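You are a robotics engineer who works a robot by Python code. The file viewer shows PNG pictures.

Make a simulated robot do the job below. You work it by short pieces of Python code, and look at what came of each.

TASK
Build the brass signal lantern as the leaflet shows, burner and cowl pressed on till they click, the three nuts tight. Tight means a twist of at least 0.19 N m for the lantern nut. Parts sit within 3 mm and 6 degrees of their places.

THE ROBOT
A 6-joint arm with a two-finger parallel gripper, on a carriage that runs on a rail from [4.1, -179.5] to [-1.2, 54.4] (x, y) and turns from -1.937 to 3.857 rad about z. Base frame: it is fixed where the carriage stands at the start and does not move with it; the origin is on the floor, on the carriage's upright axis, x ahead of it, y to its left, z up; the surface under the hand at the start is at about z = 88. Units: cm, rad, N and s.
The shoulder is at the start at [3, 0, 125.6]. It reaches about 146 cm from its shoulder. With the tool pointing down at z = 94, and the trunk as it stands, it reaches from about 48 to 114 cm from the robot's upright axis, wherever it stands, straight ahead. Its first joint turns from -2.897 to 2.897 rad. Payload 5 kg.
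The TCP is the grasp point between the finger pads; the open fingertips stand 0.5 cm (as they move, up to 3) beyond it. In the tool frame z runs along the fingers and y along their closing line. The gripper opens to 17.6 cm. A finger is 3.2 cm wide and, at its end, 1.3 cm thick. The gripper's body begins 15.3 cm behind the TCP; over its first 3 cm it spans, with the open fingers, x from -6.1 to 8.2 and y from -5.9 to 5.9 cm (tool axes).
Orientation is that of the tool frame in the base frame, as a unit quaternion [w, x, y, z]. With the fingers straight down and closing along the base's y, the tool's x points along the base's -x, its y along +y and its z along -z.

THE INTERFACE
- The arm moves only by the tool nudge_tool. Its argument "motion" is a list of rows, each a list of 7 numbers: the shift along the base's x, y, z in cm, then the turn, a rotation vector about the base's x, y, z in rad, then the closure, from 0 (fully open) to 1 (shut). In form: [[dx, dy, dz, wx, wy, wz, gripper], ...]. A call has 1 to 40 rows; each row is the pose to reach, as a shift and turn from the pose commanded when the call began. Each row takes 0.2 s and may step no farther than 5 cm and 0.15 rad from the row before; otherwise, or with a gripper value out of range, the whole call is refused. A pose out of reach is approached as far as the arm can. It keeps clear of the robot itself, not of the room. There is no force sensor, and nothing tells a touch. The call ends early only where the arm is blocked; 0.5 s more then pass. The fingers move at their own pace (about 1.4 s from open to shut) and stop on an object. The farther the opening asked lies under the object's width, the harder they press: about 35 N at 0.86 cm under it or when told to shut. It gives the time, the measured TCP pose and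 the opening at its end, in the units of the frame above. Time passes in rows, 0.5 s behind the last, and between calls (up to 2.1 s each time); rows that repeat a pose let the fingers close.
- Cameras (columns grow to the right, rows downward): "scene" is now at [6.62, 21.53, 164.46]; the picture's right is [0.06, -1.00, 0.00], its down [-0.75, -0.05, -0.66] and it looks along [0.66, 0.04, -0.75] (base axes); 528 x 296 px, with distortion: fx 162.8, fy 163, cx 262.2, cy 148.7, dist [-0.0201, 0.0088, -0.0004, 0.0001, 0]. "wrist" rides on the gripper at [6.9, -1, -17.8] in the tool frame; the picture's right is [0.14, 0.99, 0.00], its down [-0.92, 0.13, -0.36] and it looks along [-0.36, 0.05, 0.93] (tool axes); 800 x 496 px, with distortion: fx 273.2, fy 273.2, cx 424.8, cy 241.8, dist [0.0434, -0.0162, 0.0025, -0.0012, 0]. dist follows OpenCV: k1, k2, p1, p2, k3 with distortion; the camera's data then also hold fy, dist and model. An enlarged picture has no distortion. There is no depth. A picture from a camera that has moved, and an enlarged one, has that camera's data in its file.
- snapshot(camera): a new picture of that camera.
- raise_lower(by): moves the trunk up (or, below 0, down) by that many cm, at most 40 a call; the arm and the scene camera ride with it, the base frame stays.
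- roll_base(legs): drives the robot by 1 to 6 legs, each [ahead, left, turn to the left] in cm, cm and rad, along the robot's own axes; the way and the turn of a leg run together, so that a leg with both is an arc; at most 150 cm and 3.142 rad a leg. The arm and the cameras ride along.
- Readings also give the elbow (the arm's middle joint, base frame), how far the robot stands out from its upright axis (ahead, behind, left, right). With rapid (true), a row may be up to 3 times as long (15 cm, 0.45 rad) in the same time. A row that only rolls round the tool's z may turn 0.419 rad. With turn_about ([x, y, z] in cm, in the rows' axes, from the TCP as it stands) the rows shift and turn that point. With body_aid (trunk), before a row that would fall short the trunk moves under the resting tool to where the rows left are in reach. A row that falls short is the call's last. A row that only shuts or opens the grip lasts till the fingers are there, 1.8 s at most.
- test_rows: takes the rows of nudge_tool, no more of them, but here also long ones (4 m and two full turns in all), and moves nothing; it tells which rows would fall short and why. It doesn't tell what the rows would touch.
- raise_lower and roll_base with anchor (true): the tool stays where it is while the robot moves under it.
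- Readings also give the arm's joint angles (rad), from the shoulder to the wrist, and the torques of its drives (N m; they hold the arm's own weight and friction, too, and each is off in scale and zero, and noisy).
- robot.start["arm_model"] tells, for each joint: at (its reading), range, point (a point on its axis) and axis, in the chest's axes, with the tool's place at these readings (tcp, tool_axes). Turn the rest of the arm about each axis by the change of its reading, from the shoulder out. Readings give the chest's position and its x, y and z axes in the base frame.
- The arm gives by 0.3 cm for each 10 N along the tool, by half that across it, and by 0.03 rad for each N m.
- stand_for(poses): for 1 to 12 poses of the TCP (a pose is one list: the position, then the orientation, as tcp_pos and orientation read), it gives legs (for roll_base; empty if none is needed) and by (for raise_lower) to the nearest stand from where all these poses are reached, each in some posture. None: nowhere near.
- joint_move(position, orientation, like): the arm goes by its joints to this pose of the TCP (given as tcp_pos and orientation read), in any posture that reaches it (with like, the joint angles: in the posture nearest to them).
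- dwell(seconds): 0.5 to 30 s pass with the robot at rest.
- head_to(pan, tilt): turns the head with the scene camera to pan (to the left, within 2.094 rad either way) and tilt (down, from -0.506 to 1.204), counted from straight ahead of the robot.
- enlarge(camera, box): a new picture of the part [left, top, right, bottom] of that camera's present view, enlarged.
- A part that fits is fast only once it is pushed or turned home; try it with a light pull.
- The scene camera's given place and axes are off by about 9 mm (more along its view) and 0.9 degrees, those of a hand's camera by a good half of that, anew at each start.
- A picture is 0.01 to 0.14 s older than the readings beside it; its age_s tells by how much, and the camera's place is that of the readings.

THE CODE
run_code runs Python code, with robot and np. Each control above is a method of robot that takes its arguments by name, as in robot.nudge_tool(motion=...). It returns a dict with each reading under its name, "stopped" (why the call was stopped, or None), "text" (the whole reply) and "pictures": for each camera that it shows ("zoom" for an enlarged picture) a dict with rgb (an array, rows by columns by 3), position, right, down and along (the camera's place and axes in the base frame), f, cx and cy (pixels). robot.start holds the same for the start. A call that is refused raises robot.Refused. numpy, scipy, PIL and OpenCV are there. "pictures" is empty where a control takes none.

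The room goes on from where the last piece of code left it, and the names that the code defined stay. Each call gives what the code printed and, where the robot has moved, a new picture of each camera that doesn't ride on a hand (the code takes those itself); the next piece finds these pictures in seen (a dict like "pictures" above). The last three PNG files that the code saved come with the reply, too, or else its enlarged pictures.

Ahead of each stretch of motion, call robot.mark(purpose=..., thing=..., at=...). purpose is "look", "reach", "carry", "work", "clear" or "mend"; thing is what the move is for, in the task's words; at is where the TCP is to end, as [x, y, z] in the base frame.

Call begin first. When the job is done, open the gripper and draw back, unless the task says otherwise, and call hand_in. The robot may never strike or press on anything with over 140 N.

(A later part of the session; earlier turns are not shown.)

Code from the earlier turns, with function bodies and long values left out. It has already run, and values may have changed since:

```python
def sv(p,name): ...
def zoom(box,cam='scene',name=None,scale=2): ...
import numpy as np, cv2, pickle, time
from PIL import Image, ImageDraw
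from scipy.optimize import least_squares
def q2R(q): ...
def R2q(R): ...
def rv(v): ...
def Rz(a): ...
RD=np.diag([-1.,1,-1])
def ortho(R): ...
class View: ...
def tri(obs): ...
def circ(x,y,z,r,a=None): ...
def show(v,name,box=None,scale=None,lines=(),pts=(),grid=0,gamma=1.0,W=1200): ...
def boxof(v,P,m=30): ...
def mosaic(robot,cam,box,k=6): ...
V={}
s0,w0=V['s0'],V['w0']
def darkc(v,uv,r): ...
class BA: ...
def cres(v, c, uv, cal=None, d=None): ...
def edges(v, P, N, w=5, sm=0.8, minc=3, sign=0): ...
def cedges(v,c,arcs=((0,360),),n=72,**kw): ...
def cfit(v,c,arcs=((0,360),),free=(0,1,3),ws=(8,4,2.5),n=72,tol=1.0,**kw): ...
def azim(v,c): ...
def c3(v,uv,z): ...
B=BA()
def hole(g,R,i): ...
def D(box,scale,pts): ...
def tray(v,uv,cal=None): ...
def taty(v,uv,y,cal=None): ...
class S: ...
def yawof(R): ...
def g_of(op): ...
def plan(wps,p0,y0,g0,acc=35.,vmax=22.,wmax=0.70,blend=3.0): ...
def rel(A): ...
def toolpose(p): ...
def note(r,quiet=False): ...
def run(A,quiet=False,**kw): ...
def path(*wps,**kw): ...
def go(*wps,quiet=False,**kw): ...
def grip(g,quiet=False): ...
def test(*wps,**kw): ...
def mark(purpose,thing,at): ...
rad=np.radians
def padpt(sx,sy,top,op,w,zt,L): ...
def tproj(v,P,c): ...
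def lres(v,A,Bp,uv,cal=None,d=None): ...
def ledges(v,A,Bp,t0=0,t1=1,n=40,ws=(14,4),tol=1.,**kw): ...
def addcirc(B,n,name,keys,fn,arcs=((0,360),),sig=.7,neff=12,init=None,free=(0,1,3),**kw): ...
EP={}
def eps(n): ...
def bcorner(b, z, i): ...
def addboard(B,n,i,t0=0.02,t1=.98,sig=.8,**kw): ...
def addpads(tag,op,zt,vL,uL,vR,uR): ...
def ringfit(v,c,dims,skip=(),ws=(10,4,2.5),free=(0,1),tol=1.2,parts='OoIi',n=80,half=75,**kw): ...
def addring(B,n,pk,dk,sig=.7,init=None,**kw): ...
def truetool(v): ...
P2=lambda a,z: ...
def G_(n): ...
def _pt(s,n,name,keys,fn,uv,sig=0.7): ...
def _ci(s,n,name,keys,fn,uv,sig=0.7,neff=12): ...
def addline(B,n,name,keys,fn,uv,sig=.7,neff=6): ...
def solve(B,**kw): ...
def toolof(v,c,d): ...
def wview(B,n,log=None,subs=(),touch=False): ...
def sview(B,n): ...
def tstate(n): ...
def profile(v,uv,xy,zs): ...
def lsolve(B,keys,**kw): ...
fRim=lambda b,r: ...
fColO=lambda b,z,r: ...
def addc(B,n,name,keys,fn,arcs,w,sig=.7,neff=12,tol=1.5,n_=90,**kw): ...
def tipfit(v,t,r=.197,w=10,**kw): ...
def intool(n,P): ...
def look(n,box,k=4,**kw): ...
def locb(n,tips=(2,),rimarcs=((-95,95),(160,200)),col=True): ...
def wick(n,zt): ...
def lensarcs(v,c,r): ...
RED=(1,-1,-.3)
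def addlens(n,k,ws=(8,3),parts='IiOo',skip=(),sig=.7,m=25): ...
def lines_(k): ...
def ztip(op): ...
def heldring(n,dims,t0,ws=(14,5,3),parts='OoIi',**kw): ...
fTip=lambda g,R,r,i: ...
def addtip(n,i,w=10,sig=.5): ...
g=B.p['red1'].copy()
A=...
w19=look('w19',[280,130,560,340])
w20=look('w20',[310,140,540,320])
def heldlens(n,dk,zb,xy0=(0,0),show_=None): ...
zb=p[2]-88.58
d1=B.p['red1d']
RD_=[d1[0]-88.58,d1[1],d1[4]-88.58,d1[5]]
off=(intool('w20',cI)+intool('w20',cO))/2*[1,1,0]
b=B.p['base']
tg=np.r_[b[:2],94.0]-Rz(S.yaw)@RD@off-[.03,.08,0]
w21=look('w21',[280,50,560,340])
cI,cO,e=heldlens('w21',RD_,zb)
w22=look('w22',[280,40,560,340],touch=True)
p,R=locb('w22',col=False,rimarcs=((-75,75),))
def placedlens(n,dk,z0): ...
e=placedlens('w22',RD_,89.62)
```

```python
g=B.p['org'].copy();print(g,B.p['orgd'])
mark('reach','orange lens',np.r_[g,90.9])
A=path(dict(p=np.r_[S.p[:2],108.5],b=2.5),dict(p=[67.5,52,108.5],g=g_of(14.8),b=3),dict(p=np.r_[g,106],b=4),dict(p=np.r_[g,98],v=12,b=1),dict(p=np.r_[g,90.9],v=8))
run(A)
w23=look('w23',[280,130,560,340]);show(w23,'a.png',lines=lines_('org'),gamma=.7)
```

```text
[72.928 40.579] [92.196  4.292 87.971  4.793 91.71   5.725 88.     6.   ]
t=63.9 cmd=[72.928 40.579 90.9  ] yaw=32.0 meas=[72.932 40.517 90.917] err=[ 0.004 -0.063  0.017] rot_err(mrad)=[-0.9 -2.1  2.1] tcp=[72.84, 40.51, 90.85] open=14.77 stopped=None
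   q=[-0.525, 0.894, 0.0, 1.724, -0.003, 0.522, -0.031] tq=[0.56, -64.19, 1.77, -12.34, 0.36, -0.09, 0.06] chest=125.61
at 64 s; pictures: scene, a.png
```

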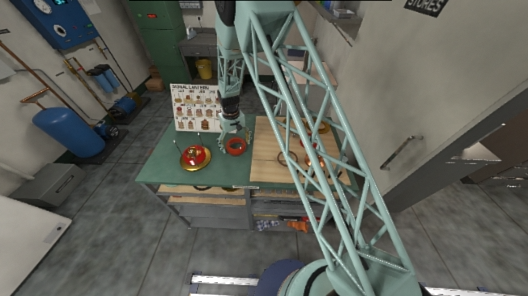

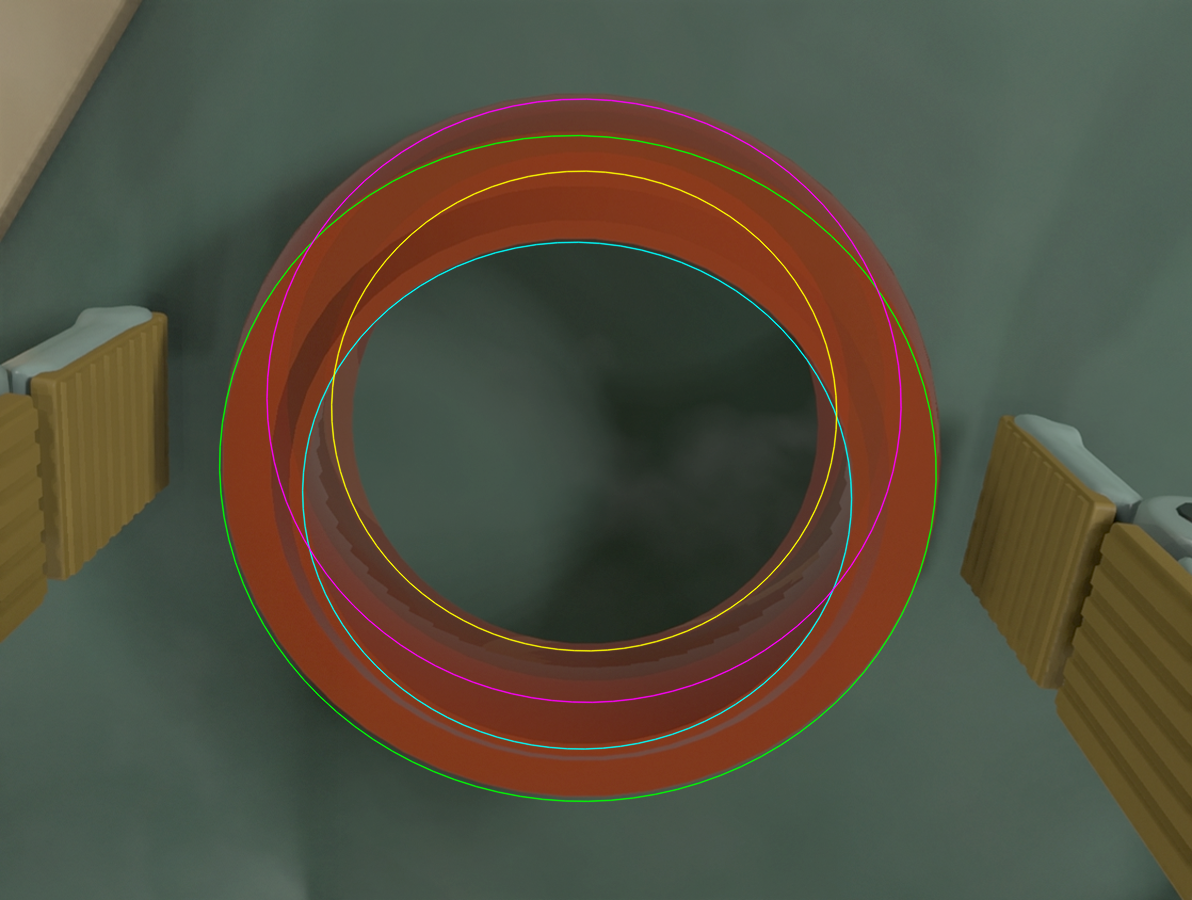

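```python
grip(g_of(11.3))
w24=look('w24',[310,140,540,320]);p,R=truetool(w24)
z0=87.77;zb=p[2]-z0;d1=B.p['orgd'];OD_=[d1[0]-z0,d1[1],d1[4]-z0,d1[5]];print(zb,OD_)
cI,cO,e=heldlens('w24',OD_,zb)
off=(intool('w24',cI)+intool('w24',cO))/2*[1,1,0];b=B.p['base']
tg=np.r_[b[:2],97.6]-Rz(S.yaw)@RD@off-[-.01,.12,0]
mark('carry','orange lens',np.r_[tg[:2],96.4])
go(dict(p=S.p+[0,0,12],b=5),dict(p=[69,49,110.5],b=5),dict(p=np.r_[tg[:2],110.5],b=2.5),dict(p=np.r_[tg[:2],106],v=7,b=1),dict(p=tg,v=10))
w25=look('w25',[280,60,560,340]);p,R=locb('w25',col=False,rimarcs=((-70,70),))
cI,cO,e=heldlens('w25',OD_,zb);print('lens-base',(cI+cO)[:2]/2-B.p['base'][:2])
show(w25,'a.png',gamma=.8,pts=[e]+eps('w25'))
```

```text
t=64.6 cmd=[72.928 40.579 90.9  ] yaw=32.0 meas=[72.851 40.477 90.92 ] err=[-0.077 -0.102  0.02 ] rot_err(mrad)=[-0.9 -2.6  4. ] tcp=[72.89, 40.5, 90.96] open=12.06 stopped=None
   q=[-0.527, 0.895, 0.0, 1.726, -0.003, 0.52, -0.031] tq=[-0.22, -64.37, 2.25, -12.53, 0.28, 0.14, -0.18] chest=125.61
3.1660655358858634 [np.float64(4.4263311597462405), np.float64(4.291678069087135), np.float64(3.93975478804046), np.float64(5.725291536826076)]
w24 lip [72.925 40.511 92.196  4.292] [-0.04  -0.019 -1.26 ] 39 0.23 outer [72.95  40.522 91.71   5.725] [-0.067 -0.022 -0.774] 36 0.37
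t=68.9 cmd=[62.904 63.052 97.6  ] yaw=32.0 meas=[62.894 62.931 97.648] err=[-0.01  -0.121  0.048] rot_err(mrad)=[-0.8  1.5  0.6] tcp=[62.87, 63.02, 97.6] open=12.06 stopped=None
   q=[-0.81, 0.878, 0.0, 1.552, 0.002, 0.714, 0.251] tq=[-0.41, -68.25, 2.35, -15.86, 0.08, -0.04, -0.03] chest=125.61
  w25 tip2: shift [-0.022 -0.023] r 0.1975 40 0.07 dist 12.8
  w25 rim: 35/35 shift [-0.027 -0.05  -0.006]
w25 true [62.907 63.024 97.625] true-cmd [ 0.003 -0.028  0.025] rot mrad [0.  1.3 0.3] | read-cmd [-0.034 -0.032  0.   ]
w25 lip [62.952 63.027 98.886  4.292] [-0.038 -0.02  -1.26 ] 36 0.44 outer [62.957 63.043 98.399  5.725] [-0.052 -0.009 -0.774] 36 0.42
lens-base [ 0.004 -0.148]
at 69 s; pictures: scene, a.png
```

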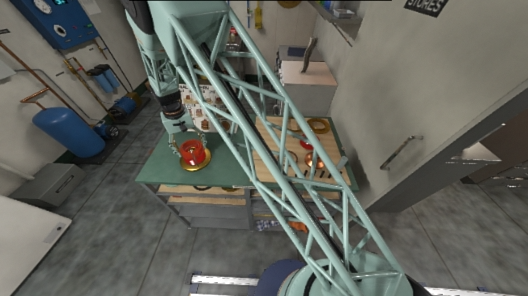

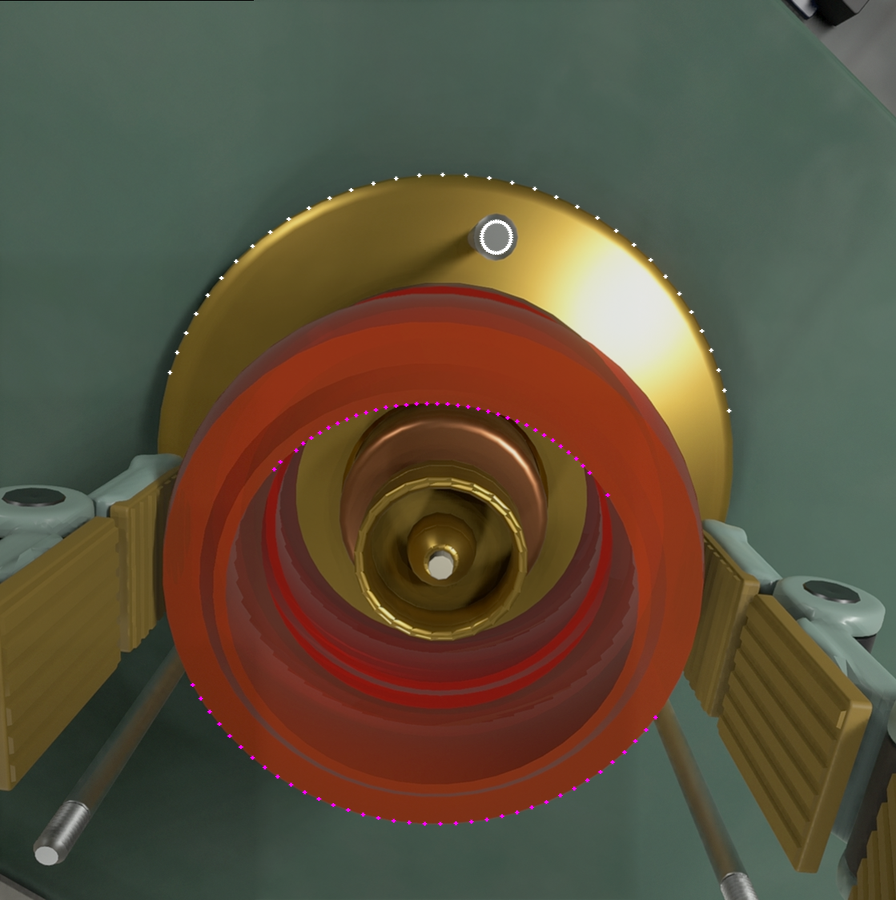

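```python
V['w25b']=mosaic(robot,'wrist',[260,290,560,372],k=6);V['w25b'].grp='w25';lsolve(B,['d:w25'])
addtip('w25b',0,12);addtip('w25b',1,12)
solve(B);B.pr('base','Rrod','c:w');B.rep(2.5,'w25');tstate('w25')
go(dict(p=S.p+[.01,.08,-1.3],v=3))
mark('clear','orange lens',np.r_[S.p[:2],108.5])
grip(g_of(13.3))
w26=look('w26',[270,60,570,370],touch=True);p,R=locb('w26',tips=(0,1,2),col=False,rimarcs=((-70,70),))
e=placedlens('w26',OD_,93.28);show(w26,'a.png',gamma=.8,pts=[e]+eps('w26'))
```

```text
w25b tip0: shift [-0.018 -0.005] r 0.1989 40 0.09 dist 12.8
  w25b tip1: shift [ 0.    -0.019] r 0.1975 31 0.25 dist 12.8
cost 342.2 its 3
c:wrist [ 0.7121 -0.0173 -0.5492 -0.0019 -0.0034  0.0122] +- [0.0163 0.0484 0.1256 0.0008 0.0007 0.0007]
Rrod [7.397] +- [0.009]
base [ 62.949  63.179 103.113  -0.494] +- [0.031 0.027 0.137 0.001]
w25 true [62.904 63.022 97.626] true-cmd [ 0.    -0.03   0.026] rot mrad [-0.1  1.3  0.7] | read-cmd [-0.034 -0.032  0.   ]
t=69.8 cmd=[62.914 63.132 96.3  ] yaw=32.0 meas=[62.824 63.113 96.494] err=[-0.089 -0.019  0.194] rot_err(mrad)=[-3.9  1.6  0.1] tcp=[62.92, 63.1, 96.38] open=12.06 stopped=None
   q=[-0.812, 0.892, 0.0, 1.552, -0.002, 0.702, 0.255] tq=[-0.9, -65.8, 1.79, -14.17, 0.34, 0.11, -0.05] chest=125.62
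t=70.5 cmd=[62.914 63.132 96.3  ] yaw=32.0 meas=[62.848 63.186 96.318] err=[-0.066  0.054  0.018] rot_err(mrad)=[-3.4  1.2  0.9] tcp=[62.86, 63.08, 96.12] open=13.32 stopped=None
   q=[-0.812, 0.894, 0.0, 1.552, -0.002, 0.7, 0.255] tq=[0.46, -66.78, 1.42, -14.85, 0.19, 0.0, -0.02] chest=125.61
  w26 tip0: shift [-0.003  0.012] r 0.1995 40 0.06 dist 11.4
  w26 tip1: shift [-0.002  0.086] r 0.2927 10 0.23 dist 11.4
  w26 tip2: shift [0.015 0.023] r 0.1975 40 0.08 dist 11.4
  w26 rim: 35/35 shift [ 0.017 -0.007 -0.013]
w26 true [62.843 63.107 96.226] true-cmd [-0.071 -0.025 -0.074] rot mrad [-2.8  0.9  0.6] | read-cmd [-0.054 -0.052 -0.18 ]
w26 lip [-0.061 -0.069] 37 0.34 outer [-0.091 -0.093] bottom z 93.35 61 0.28
at 70 s; pictures: scene, a.png
```

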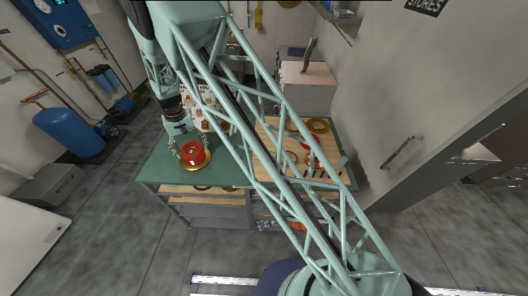

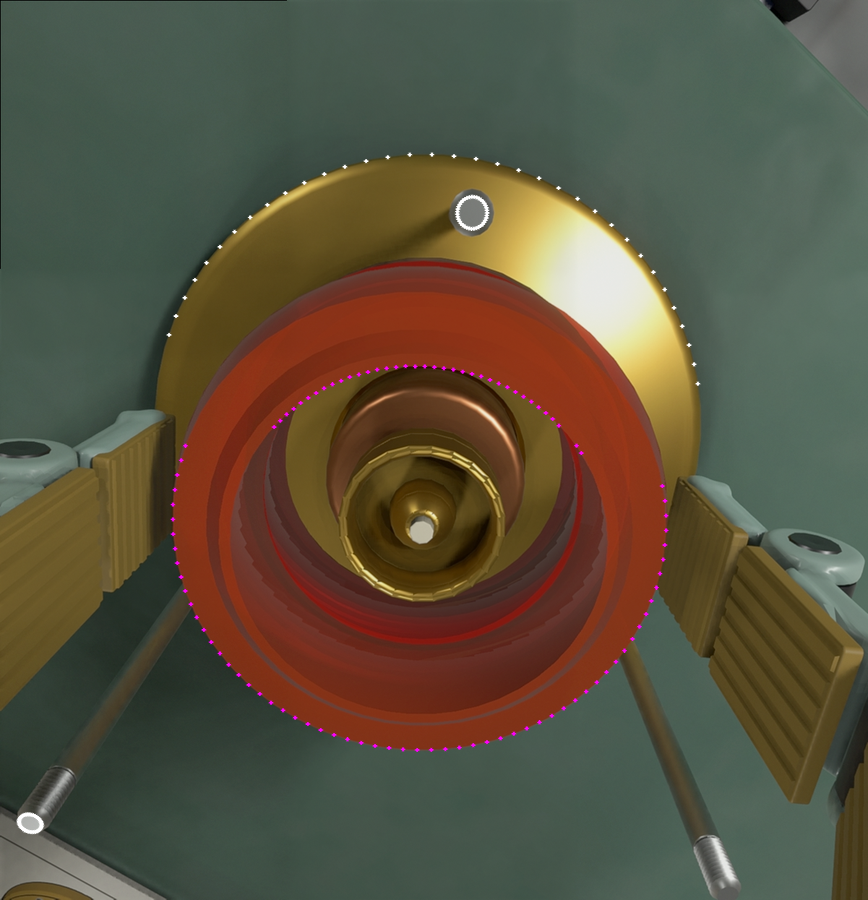

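```python
g=B.p['red2'].copy();print(g)
mark('reach','upper red lens',np.r_[g,91.8])
A=path(dict(p=np.r_[S.p[:2],108.5],b=2.5),dict(p=[66,52,108.5],g=g_of(14.6),b=3),dict(p=[78,5,107],b=8),dict(p=np.r_[g,102],b=3),dict(p=np.r_[g,91.8],v=8))
run(A)
w27=look('w27',[280,130,560,340]);show(w27,'a.png',lines=lines_('red2'),gamma=.7);sv(S.w,'w.png')
```

```text
[80.247 -5.778]
t=76.6 cmd=[80.247 -5.778 91.8  ] yaw=32.0 meas=[80.253 -5.667 91.917] err=[0.006 0.111 0.117] rot_err(mrad)=[0.9 3.1 1. ] tcp=[80.29, -5.69, 91.74] open=14.62 stopped=None
   q=[0.073, 0.855, 0.0, 1.81, 0.0, 0.48, -0.632] tq=[0.82, -63.14, 2.11, -12.09, 0.2, 0.08, -0.05] chest=125.61
at 77 s; pictures: scene, a.png, w.png
```

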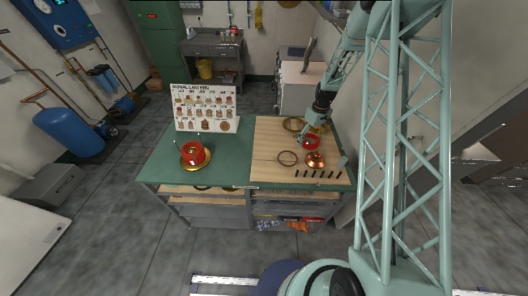

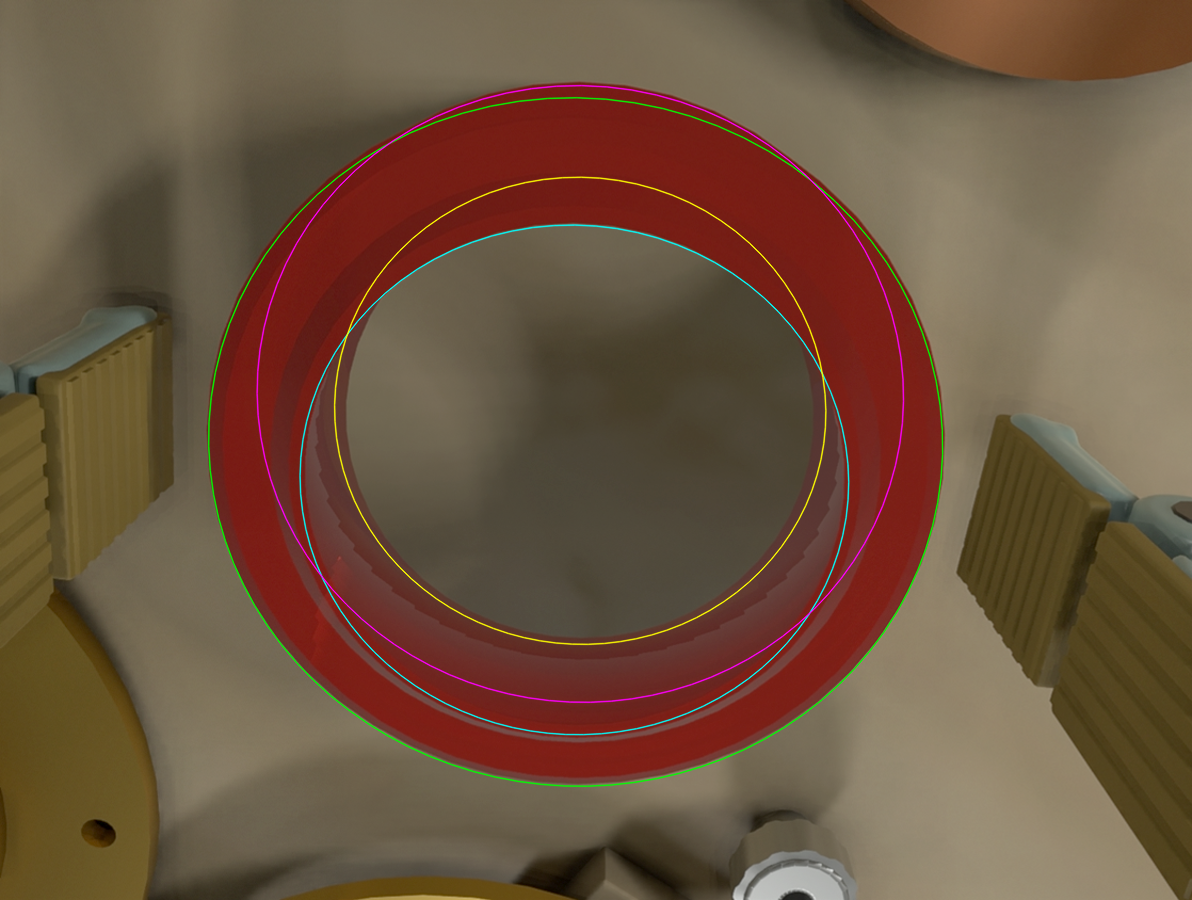

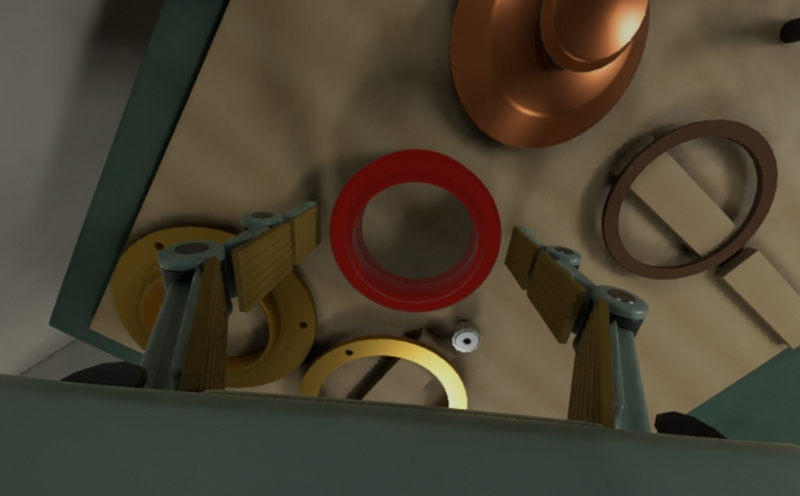

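```python
V['w27a']=mosaic(robot,'wrist',[100,215,500,400],k=4);V['w27a'].grp='w27'
V['w27b']=mosaic(robot,'wrist',[440,0,790,290],k=3);V['w27b'].grp='w27'
V['s10']=mosaic(robot,'scene',[160,125,248,174]);sview(B,'s10')
grip(g_of(11.2))
w28=look('w28',[310,140,540,320]);p,R=truetool(w28)
zb=p[2]-88.58;print(zb)
cI,cO,e=heldlens('w28',RD_,zb)
off=(intool('w28',cI)+intool('w28',cO))/2*[1,1,0];b=B.p['base']
tg=np.r_[b[:2],101.6]-Rz(S.yaw)@RD@off-[.03,.09,0]
mark('carry','upper red lens',np.r_[tg[:2],100.4])
go(dict(p=S.p+[0,0,9],b=5),dict(p=[74,22,110.5],b=10),dict(p=np.r_[tg[:2],110.5],b=2.5),dict(p=tg,v=7))
w29=look('w29',[280,70,560,340]);p,R=locb('w29',col=False,rimarcs=((-50,50),))
cI,cO,e=heldlens('w29',RD_,zb);print('lens-base',(cI+cO)[:2]/2-B.p['base'][:2])
show(w29,'a.png',gamma=.8,pts=[e]+eps('w29'))
```

```text
t=77.3 cmd=[80.247 -5.778 91.8  ] yaw=32.0 meas=[80.255 -5.671 91.929] err=[0.008 0.107 0.129] rot_err(mrad)=[1.2 3.  1.1] tcp=[80.29, -5.69, 91.75] open=12.08 stopped=None
   q=[0.073, 0.855, 0.0, 1.81, 0.002, 0.48, -0.634] tq=[-0.3, -62.23, 1.99, -12.23, 0.21, 0.08, 0.04] chest=125.61
3.2398146523161415
w28 lip [80.2   -5.756 92.735  4.311] [ 0.093 -0.009 -0.916] 38 0.36 outer [80.177 -5.769 91.975  6.026] [ 0.118 -0.008 -0.155] 36 0.39
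t=83.4 cmd=[ 63.004  63.152 101.6  ] yaw=32.0 meas=[ 62.768  63.049 101.632] err=[-0.236 -0.103  0.032] rot_err(mrad)=[-0.5  1.2  0.9] tcp=[62.91, 63.15, 101.47] open=12.08 stopped=None
   q=[-0.812, 0.838, 0.0, 1.538, 0.002, 0.766, 0.25] tq=[0.1, -67.36, 1.68, -16.58, 0.34, -0.01, -0.02] chest=125.61
  w29 tip2: shift [-0.084 -0.024] r 0.1967 40 0.06 dist 16.74
  w29 rim: 25/25 shift [-0.095 -0.027 -0.013]
w29 true [ 62.962  63.146 101.575] true-cmd [-0.042 -0.006 -0.025] rot mrad [0.4 1.3 0.8] | read-cmd [-0.094 -0.002 -0.13 ]
w29 lip [ 62.888  63.091 102.49    4.311] [ 0.092 -0.006 -0.916] 37 0.34 outer [ 62.881  63.074 101.73    6.026] [ 0.107 -0.017 -0.155] 36 0.48
lens-base [-0.065 -0.096]
at 83 s; pictures: scene, a.png
```

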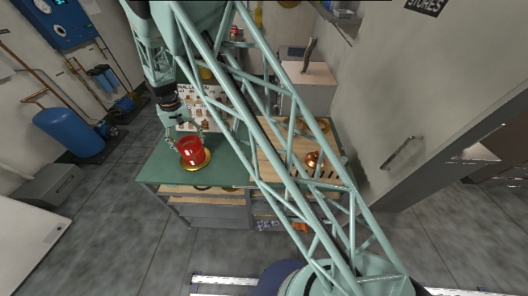

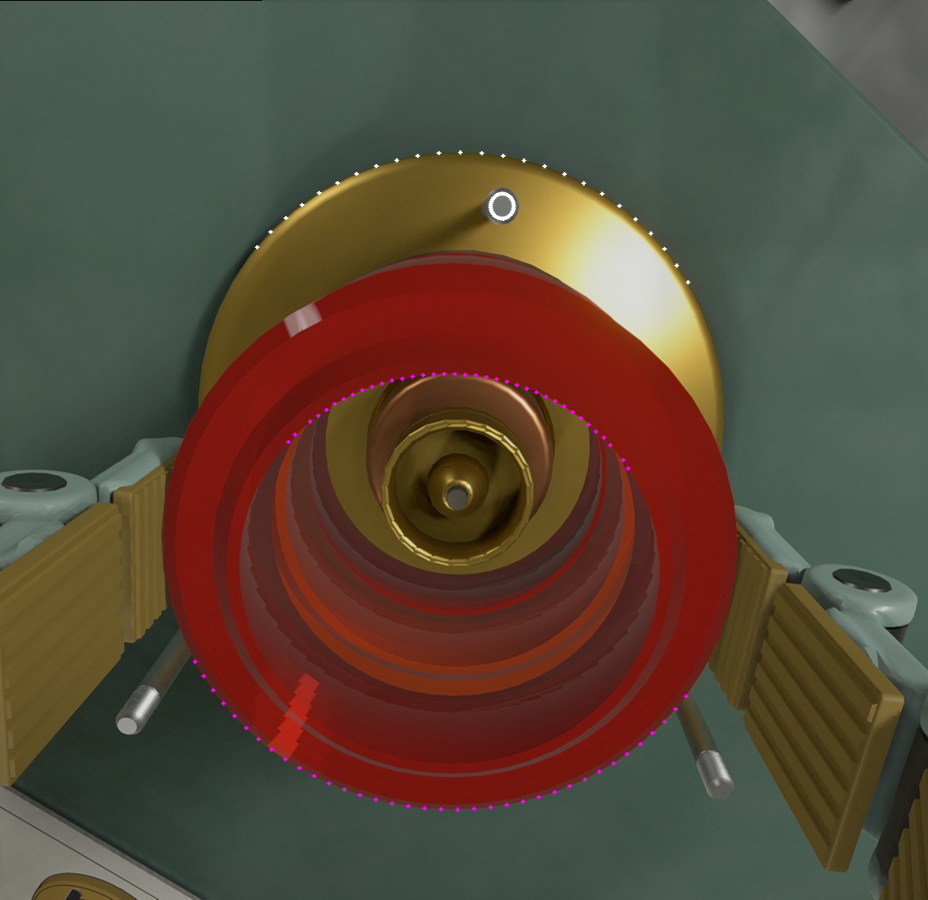

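```python
addtip('w29',0,6);lsolve(B,['d:w29'])
go(dict(p=S.p+[.04,.07,-1.22],v=3))
mark('clear','upper red lens',np.r_[S.p[:2],108.5])
grip(g_of(13.3))
w30=look('w30',[280,70,560,340],touch=True);p,R=locb('w30',tips=(0,2),col=False,rimarcs=((-50,50),))
e=placedlens('w30',RD_,97.25);show(w30,'a.png',gamma=.8,pts=[e]+eps('w30'))
# burner cup's place, for the chimney
b=B.p['base']
for n in('w22','w26','w30'):
    c,e,rms=cfit(V[n],[b[0],b[1],96.17,.293],ws=(8,3,2),free=(0,1));a=azim(V[n],b)
    c2,e2,rms2=cfit(V[n],[c[0],c[1],95.73,2.09],arcs=[(a+100,a+260)],ws=(3,2),free=(0,1));print(n,c[:2]-b[:2],round(rms,2),c2[:2]-b[:2],round(rms2,2))
```

```text
w29 tip0: shift [-0.029 -0.008] r 0.2003 40 0.14 dist 16.76
t=84.2 cmd=[ 63.044  63.222 100.38 ] yaw=32.0 meas=[ 62.964  63.208 100.443] err=[-0.08  -0.014  0.063] rot_err(mrad)=[1.5 4.6 1.8] tcp=[62.97, 63.15, 100.39] open=12.08 stopped=None
   q=[-0.81, 0.85, 0.0, 1.539, 0.003, 0.754, 0.248] tq=[-0.74, -66.25, 1.39, -16.48, 0.1, -0.17, 0.11] chest=125.62
t=84.9 cmd=[ 63.044  63.222 100.38 ] yaw=32.0 meas=[ 62.951  63.137 100.388] err=[-0.093 -0.085  0.008] rot_err(mrad)=[1.2 3.4 0.7] tcp=[63.1, 63.18, 100.32] open=13.25 stopped=None
   q=[-0.81, 0.852, 0.0, 1.539, 0.003, 0.752, 0.25] tq=[-0.2, -66.67, 1.18, -15.47, 0.31, -0.07, -0.02] chest=125.61
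  w30 tip0: shift [ 0.036 -0.01 ] r 0.2003 40 0.12 dist 15.54
  w30 tip2: shift [0.034 0.001] r 0.1975 40 0.06 dist 15.54
  w30 rim: 25/25 shift [ 0.033 -0.001 -0.003]
w30 true [ 63.011  63.16  100.346] true-cmd [-0.034 -0.062 -0.034] rot mrad [0.1 2.1 1.5] | read-cmd [ 0.056 -0.042 -0.06 ]
w30 lip [-0.018 -0.085] 37 0.41 outer [-0.092 -0.139] bottom z 97.322 61 0.18
w22 [-0.008 -0.017] 0.3 [-0.005 -0.035] 0.38
w26 [-0.018 -0.024] 0.28 [-0.017 -0.029] 0.5
w30 [-0.022 -0.031] 0.33 [-0.028 -0.05 ] 0.52
at 85 s; pictures: scene, a.png
```

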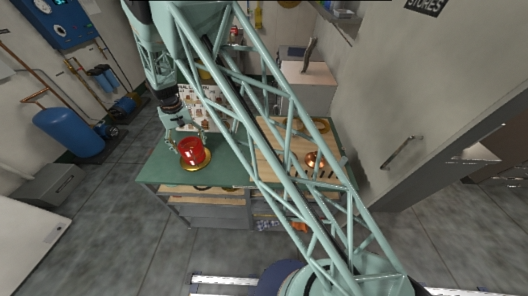

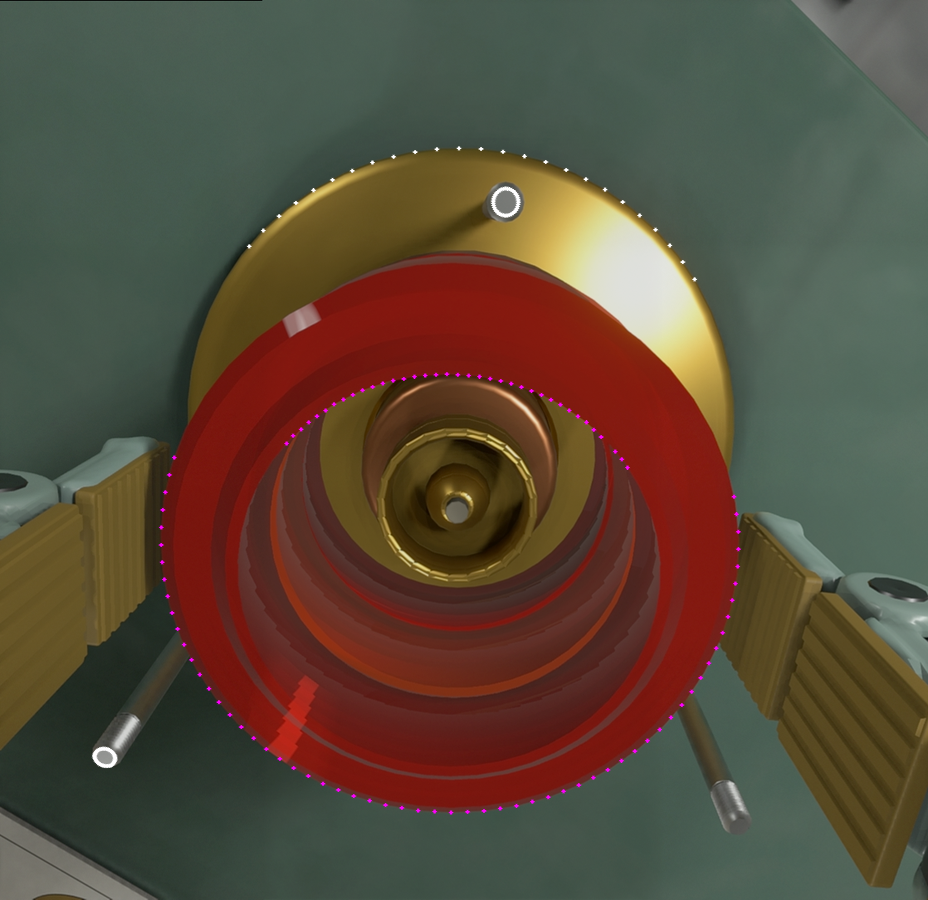

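```python
g=B.p['gA'][:2].copy();print(g)
mark('reach','upper gasket',np.r_[g,91.72])
A=path(dict(p=np.r_[S.p[:2],108.5],b=2.5),dict(p=[63.5,54,108.5],g=g_of(14.2),b=3),dict(p=[65.5,18,106],yaw=rad(88),b=7),dict(p=np.r_[g,101],yaw=rad(92),b=3),dict(p=np.r_[g,91.72],v=8))
run(A)
w31=look('w31',[280,130,560,340]);addring(B,'w31','gA','gdim',ws=(12,5,3),sig=1.2,tol=2);solve(B);p,R=tstate('w31');print(intool('w31',B.p['gA']));B.rep(2.5,'w31')
show(w31,'a.png',lines=[circ(*B.p['gA'],6.07)],gamma=.7);sv(S.w,'w.png')
```

```text
[65.896  8.89 ]
t=90.1 cmd=[65.896  8.89  91.72 ] yaw=92.0 meas=[65.879  8.783 91.621] err=[-0.017 -0.106 -0.099] rot_err(mrad)=[-0.3  2.1 -5.3] tcp=[65.75, 8.94, 91.65] open=14.15 stopped=None
   q=[-0.141, 0.759, 0.0, 2.142, -0.002, 0.243, -1.457] tq=[0.83, -53.77, 1.05, -7.28, 0.1, -0.05, -0.09] chest=125.61
w31 gA [65.805  8.92  89.821] [-0.091  0.03   0.   ] {'O': (48, -0.7), 'o': (4, -3.1), 'I': (11, -2.8), 'i': (53, -0.2)}
cost 372.5 its 3
w31 true [65.875  8.823 91.727] true-cmd [-0.021 -0.066  0.007] rot mrad [ 0.6  2.3 -4.3] | read-cmd [-0.146  0.05  -0.07 ]
[-0.075  0.005  1.879]
at 90 s; pictures: scene, a.png, w.png
```

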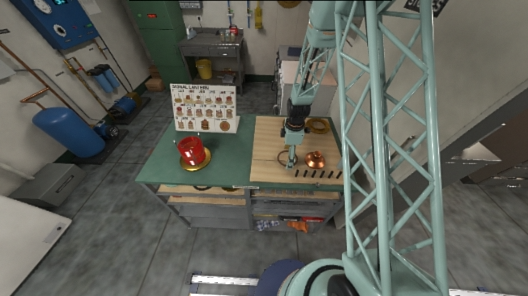

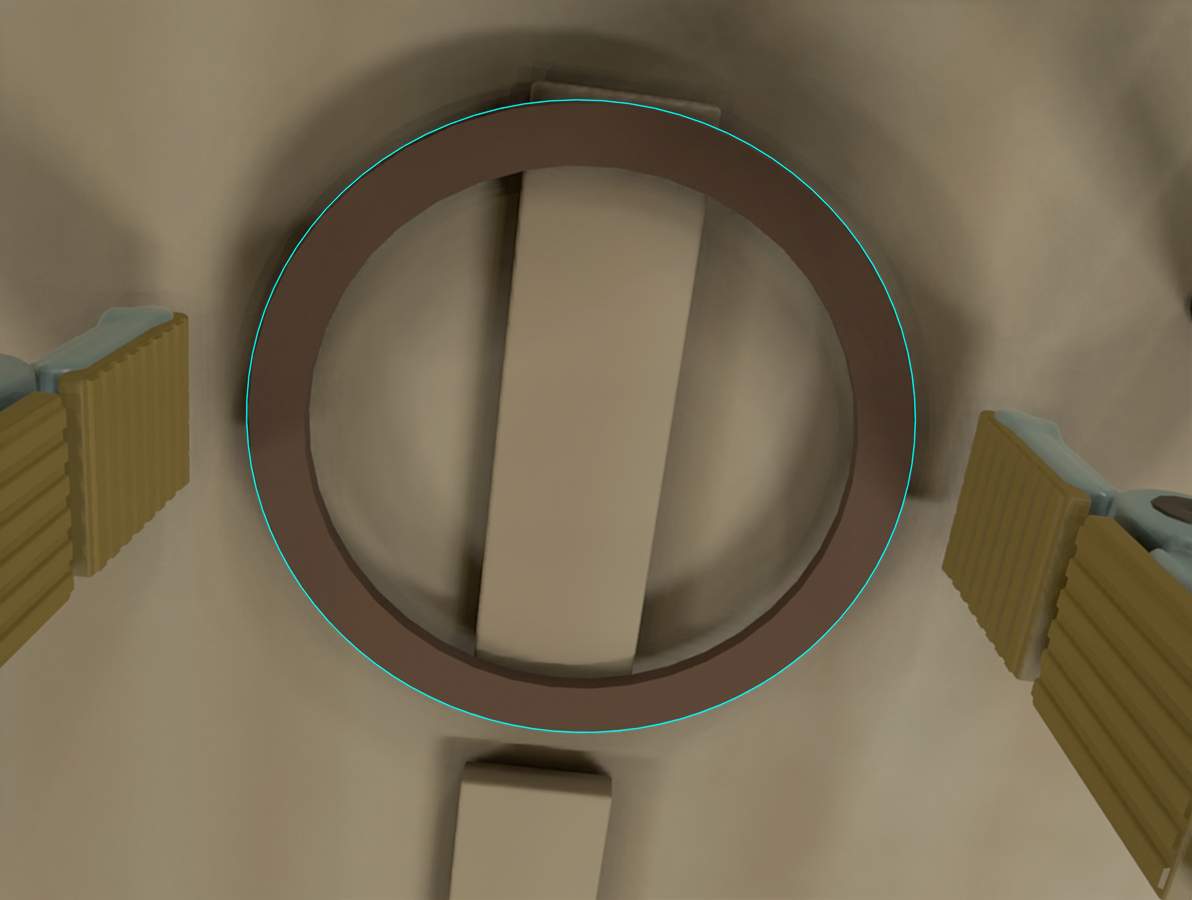

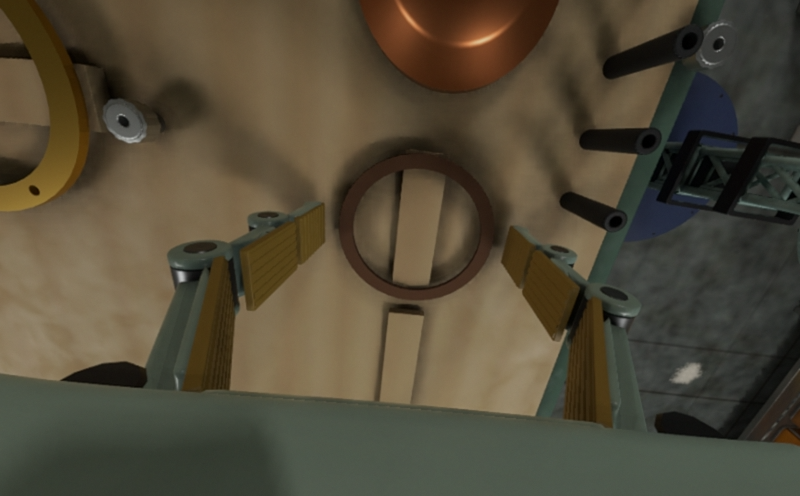

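```python
V['w31a']=mosaic(robot,'wrist',[550,15,745,240],k=5);V['w31a'].grp='w31'
V['w31b']=mosaic(robot,'wrist',[15,85,175,205],k=5);V['w31b'].grp='w31'
grip(g_of(11.2))
b=B.p['base'];off=np.array([-.075,0,0])
tg=np.r_[b[:2],104.2]-Rz(S.yaw)@RD@off-[.03,.08,0]
mark('carry','upper gasket',np.r_[tg[:2],103.1])
go(dict(p=S.p+[0,0,9],v=14,b=4),dict(p=[65,28,108.5],b=8),dict(p=np.r_[tg[:2],109],b=2),dict(p=tg,v=6))
w32=look('w32',[270,70,570,340])
c,x,E=heldring('w32',B.p['gdim'],[-.075,0,1.88],ws=(6,3),parts='OI')
show(w32,'a.png',gamma=.8,pts=[np.concatenate(list(E.values())),[hole(B.p['base'],B.p['Rrod'],i) for i in range(3)]])
```

```text
t=90.9 cmd=[65.896  8.89  91.72 ] yaw=92.0 meas=[65.851  8.823 91.571] err=[-0.045 -0.066 -0.149] rot_err(mrad)=[-0.2  1.6  4.5] tcp=[65.77, 8.95, 91.65] open=12.19 stopped=None
   q=[-0.141, 0.759, 0.0, 2.142, -0.002, 0.243, -1.466] tq=[0.18, -53.59, 1.96, -7.49, 0.1, -0.06, -0.04] chest=125.61
t=95.8 cmd=[ 62.902  63.013 104.2  ] yaw=92.0 meas=[ 62.877  62.854 104.128] err=[-0.025 -0.159 -0.072] rot_err(mrad)=[0.8 1.6 2. ] tcp=[62.92, 63.02, 104.27] open=12.19 stopped=None
   q=[-0.81, 0.81, 0.0, 1.534, 0.003, 0.799, -0.799] tq=[-0.54, -64.85, 2.34, -15.81, 0.24, 0.0, 0.03] chest=125.61
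w32 level fit [ 62.939  63.053 102.317] tool [-0.086 -0.035  1.893] | free [ 62.921  63.052 102.319] tool [-0.085 -0.017  1.891] tilt mrad [  0.7 -10.4] rms 0.44 {'O': (56, -0.0), 'I': (18, 0.1)}
at 96 s; pictures: scene, a.png
```

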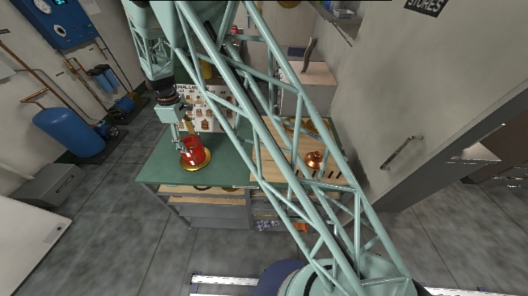

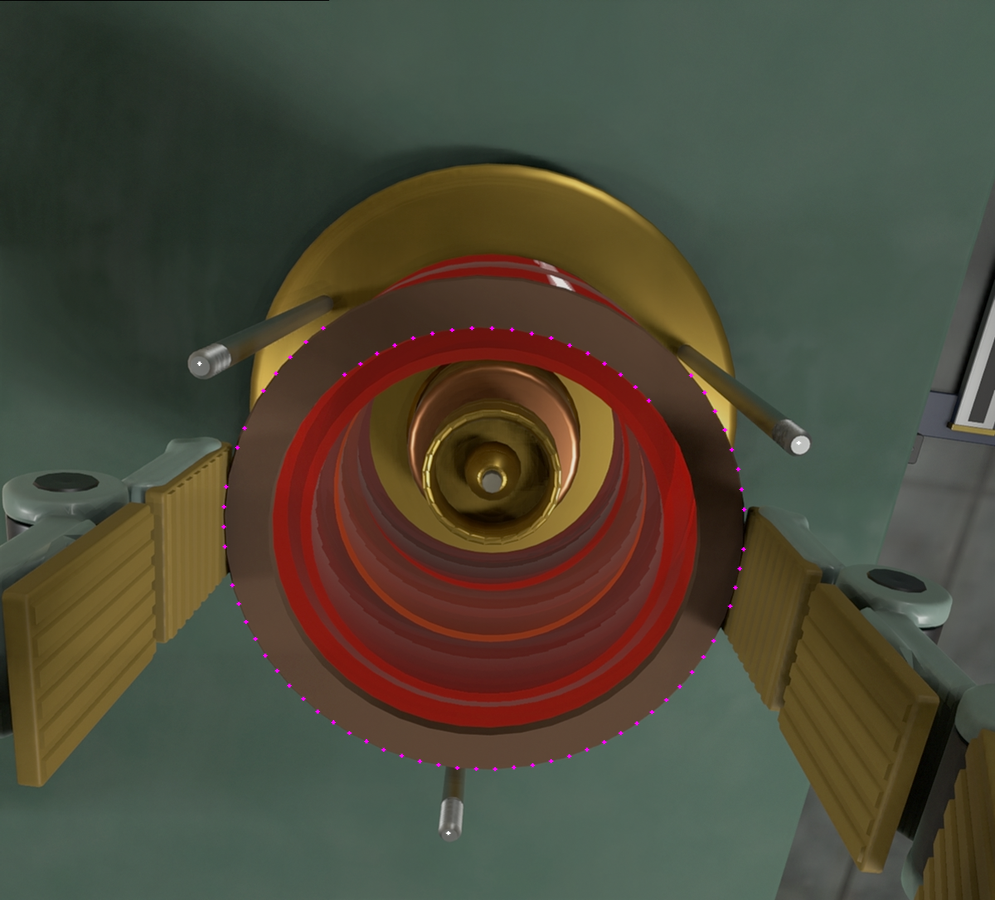

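```python
lib=r'''
def addtip(n,i,w=10,sig=.5):
    v=V[n];t=hole(B.p['base'],B.p['Rrod'],i); r=B.p['rtip'][0]; u=v.proj(t)
    if not(25<u[0]<v.img.shape[1]-25 and 25<u[1]<v.img.shape[0]-25): return
    c,e,rms=tipfit(v,t,r=r,w=w); c,e,rms=cfit(v,c,ws=(2,1.5),n=40,minc=1.5); ok=len(e)>24 and abs(c[3]-r)<.012 and rms<.4
    print(f'  {n} tip{i}: shift',c[:2]-t[:2],'r',round(c[3],4),len(e),round(rms,2),'ok' if ok else 'REJECTED')
    if ok: B.ci(n,'tip%d'%i,['base','Rrod','rtip'],lambda g,R,r:fTip(g,R,r,i),e,sig,12); EP.setdefault(n,{})['tip%d'%i]=e
    return c
def cylres(v,xy,r,uv,sg,cal=None,d=None,z=None):
    """pixel distance of outline points from a vertical cylinder's outline (sg: side, +-1)"""
    o,dv=v.ray(uv,cal,d); h=dv[:,:2]/np.linalg.norm(dv[:,:2],axis=1,keepdims=True); w=np.asarray(xy[:2])-o[:2]
    lat=h[:,0]*w[1]-h[:,1]*w[0]; t=(h@w)/np.linalg.norm(dv[:,:2],axis=1)
    return (lat-sg*r)*v.f/t
def cyledges(v,xy,r,z0,z1,w=5,n=30,**kw):
    o,_=v.pose(); u=np.asarray(xy[:2])-o[:2]; D_=np.linalg.norm(u); u=u/D_; nn=np.array([-u[1],u[0]]); out=[];sgs=[]
    for sg in(1,-1):
        al=np.arcsin(min(.99,r/D_)); dirn=-sg*nn*np.cos(al)-u*np.sin(al)
        P=np.c_[np.tile(np.asarray(xy[:2])+r*dirn,(n,1)),np.linspace(z0,z1,n)]
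        e=edges(v,P,P+.05*np.r_[dirn,0],w=w,**kw); out.append(e); sgs+= [sg]*len(e)
    return np.concatenate(out),np.array(sgs)
def cylfit(v,xy,r,z0,z1,ws=(6,2.5),tol=1.,**kw):
    xy=np.array(xy[:2],float); x=np.zeros(2); o,_=v.pose(); u=xy-o[:2]; nn=np.array([-u[1],u[0]])/np.linalg.norm(u)
    for w in ws:
        e,sg=cyledges(v,xy+x[0]*nn,r+x[1],z0,z1,w=w,**kw)
        if len(e)<6: return xy,r,e,sg,9
        x=least_squares(lambda x:np.r_[cylres(v,xy+x[0]*nn,r+x[1],e,sg),x[1]/.03],x,loss='cauchy',f_scale=.6).x
    res=cylres(v,xy+x[0]*nn,r+x[1],e,sg); k=np.abs(res)<tol
    return xy+x[0]*nn,r+x[1],e[k],sg[k],float(np.sqrt(np.mean(res[k]**2)))
def addrod(n,i,z0,z1,sig=.7,**kw):
    v=V[n];t=hole(B.p['base'],B.p['Rrod'],i); xy,r,e,sg,rms=cylfit(v,t,B.p['rrod'][0],z0,z1,**kw)
    ok=min((sg>0).sum(),(sg<0).sum())>=6 and abs(r-B.p['rrod'][0])<.025
    print(f'  {n} rod{i}: shift',xy-t[:2],'r',round(r,3),(sg>0).sum(),(sg<0).sum(),round(rms,2),'ok' if ok else 'REJECTED')
    if ok:
        w=min(1,np.sqrt(8/len(e)))
        B.add(f'{n}|rod{i}',['c:'+v.cam,'d:'+G_(n),'base','Rrod','rrod'],lambda c,d,g,R,r:cylres(v,hole(g,R,i),r[0],e,sg,c,d)/sig*w); EP.setdefault(n,{})['rod%d'%i]=e
'''
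open('lib7.py','w').write(lib); exec(lib)
B.par('rrod',[.295])
p,R=locb('w32',tips=(0,1,2),col=False,rimarcs=((-50,50),))
addrod('w32',0,96,101.3,ws=(4,2));addrod('w32',2,96,101.3,ws=(4,2));addrod('w32',1,100.6,102.7,ws=(4,2));addrod('w26',1,95,102.7,ws=(4,2));addrod('w26',0,95,102.7,ws=(4,2));addrod('w30',1,99,102.7,ws=(4,2))
solve(B);B.pr('c:w','base','Rrod','rr');B.rep(2.5,'w');tstate('w32')
c,x,E=heldring('w32',B.p['gdim'],[-.075,0,1.88],ws=(6,3),parts='OI');print('gasket-base',x[:2]-B.p['base'][:2])
show(w32,'a.png',gamma=.8,pts=eps('w32'))
```

```text
w32 tip0: shift [-0.016  0.054] r 0.1962 31 0.11 ok
  w32 tip1: shift [-0.04   0.069] r 0.194 30 0.19 ok
  w32 tip2: shift [-0.05   0.041] r 0.2011 40 0.05 ok
  w32 rim: 25/25 shift [0.007 0.064 0.019]
w32 true [ 62.947  62.926 104.163] true-cmd [ 0.045 -0.087 -0.037] rot mrad [1.1 2.7 1.3] | read-cmd [0.018 0.007 0.07 ]
  w32 rod0: shift [ 0.006 -0.009] r 0.302 30 29 0.29 ok
  w32 rod2: shift [-0.004 -0.007] r 0.291 30 30 0.13 ok
  w32 rod1: shift [0.005 0.   ] r 0.287 28 28 0.28 ok
  w26 rod1: shift [-0.004  0.002] r 0.292 30 27 0.23 ok
  w26 rod0: shift [ 0.    -0.003] r 0.301 21 29 0.19 ok
  w30 rod1: shift [-0.003  0.001] r 0.292 30 24 0.29 ok
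cost 401.6 its 3
c:wrist [ 0.7153 -0.0375 -0.6003 -0.0026 -0.0034  0.0123] +- [0.0145 0.0475 0.1233 0.0006 0.0006 0.0007]
Rrod [7.398] +- [0.008]
base [ 62.92   63.165 103.156  -0.494] +- [0.025 0.024 0.133 0.001]
rrod [0.294] +- [0.002]
w32 true [ 62.938  62.927 104.176] true-cmd [ 0.036 -0.086 -0.024] rot mrad [1.2 2.9 1.6] | read-cmd [0.018 0.007 0.07 ]
w32 level fit [ 62.961  63.012 102.297] tool [-0.082 -0.031  1.879] | free [ 62.948  63.01  102.303] tool [-0.08  -0.019  1.873] tilt mrad [ 0.1 -7.7] rms 0.43 {'O': (56, -0.0), 'I': (18, 0.0)}
gasket-base [ 0.029 -0.155]
at 96 s; pictures: a.png
```

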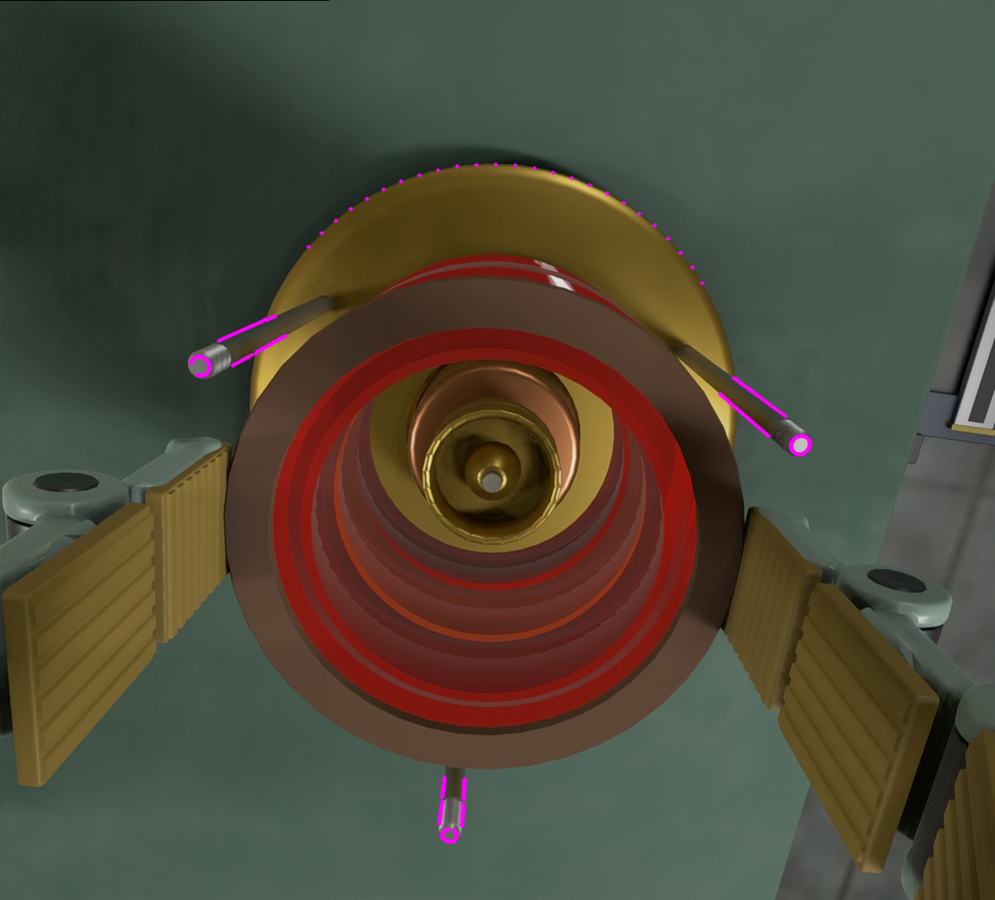

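```python
go(dict(p=S.p+[-.06,.10,-1.1],v=3))
mark('clear','upper gasket',np.r_[S.p[:2],108.5])
grip(g_of(13.3))
w33=look('w33',[270,70,570,340],touch=True);p,R=locb('w33',tips=(0,1,2),col=False,rimarcs=((-50,50),))
c,E,info=ringfit(w33,np.r_[B.p['base'][:2],101.25],B.p['gdim'],free=(0,1,2),ws=(8,3),parts='OI');print(c,c[:2]-B.p['base'][:2],info)
show(w33,'a.png',gamma=.8,pts=[np.concatenate(list(E.values()))])
im=Image.new('RGB',(1500,800));im.paste(show(w0,None,box=[280,480,490,700],grid=20,scale=3.5,gamma=.7),(0,0));im.paste(show(s0,None,box=[1200,295,1300,400],grid=10,scale=7,gamma=.7),(760,0));im.save('b.png')
```

```text
t=96.6 cmd=[ 62.842  63.113 103.1  ] yaw=92.0 meas=[ 62.792  62.991 103.175] err=[-0.05  -0.122  0.075] rot_err(mrad)=[0.1 3.3 1.3] tcp=[62.75, 63.18, 103.2] open=12.19 stopped=None
   q=[-0.812, 0.822, 0.0, 1.534, 0.003, 0.787, -0.798] tq=[0.13, -64.91, 2.29, -16.37, 0.12, 0.03, 0.12] chest=125.61
t=97.4 cmd=[ 62.842  63.113 103.1  ] yaw=92.0 meas=[ 62.743  63.061 103.137] err=[-0.099 -0.052  0.037] rot_err(mrad)=[0.2 4.7 3.5] tcp=[62.87, 63.29, 102.82] open=13.29 stopped=None
   q=[-0.812, 0.822, 0.0, 1.536, 0.003, 0.787, -0.798] tq=[-0.52, -66.23, 1.86, -16.02, 0.14, -0.01, -0.01] chest=125.61
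  w33 tip0: shift [-0.043  0.073] r 0.1952 30 0.12 ok
  w33 tip1: shift [-0.012 -0.001] r 0.1936 31 0.19 ok
  w33 tip2: shift [0.031 0.062] r 0.1998 40 0.04 ok
  w33 rim: 24/24 shift [ 0.007  0.087 -0.006]
w33 true [ 62.845  63.109 103.057] true-cmd [ 0.003 -0.004 -0.043] rot mrad [0.7 4.1 1.5] | read-cmd [ 0.028  0.177 -0.28 ]
[ 62.851  63.185 101.261] [-0.069  0.02 ] {'O': (55, -0.1), 'I': (18, -0.2)}
at 97 s; pictures: scene, a.png, b.png
```

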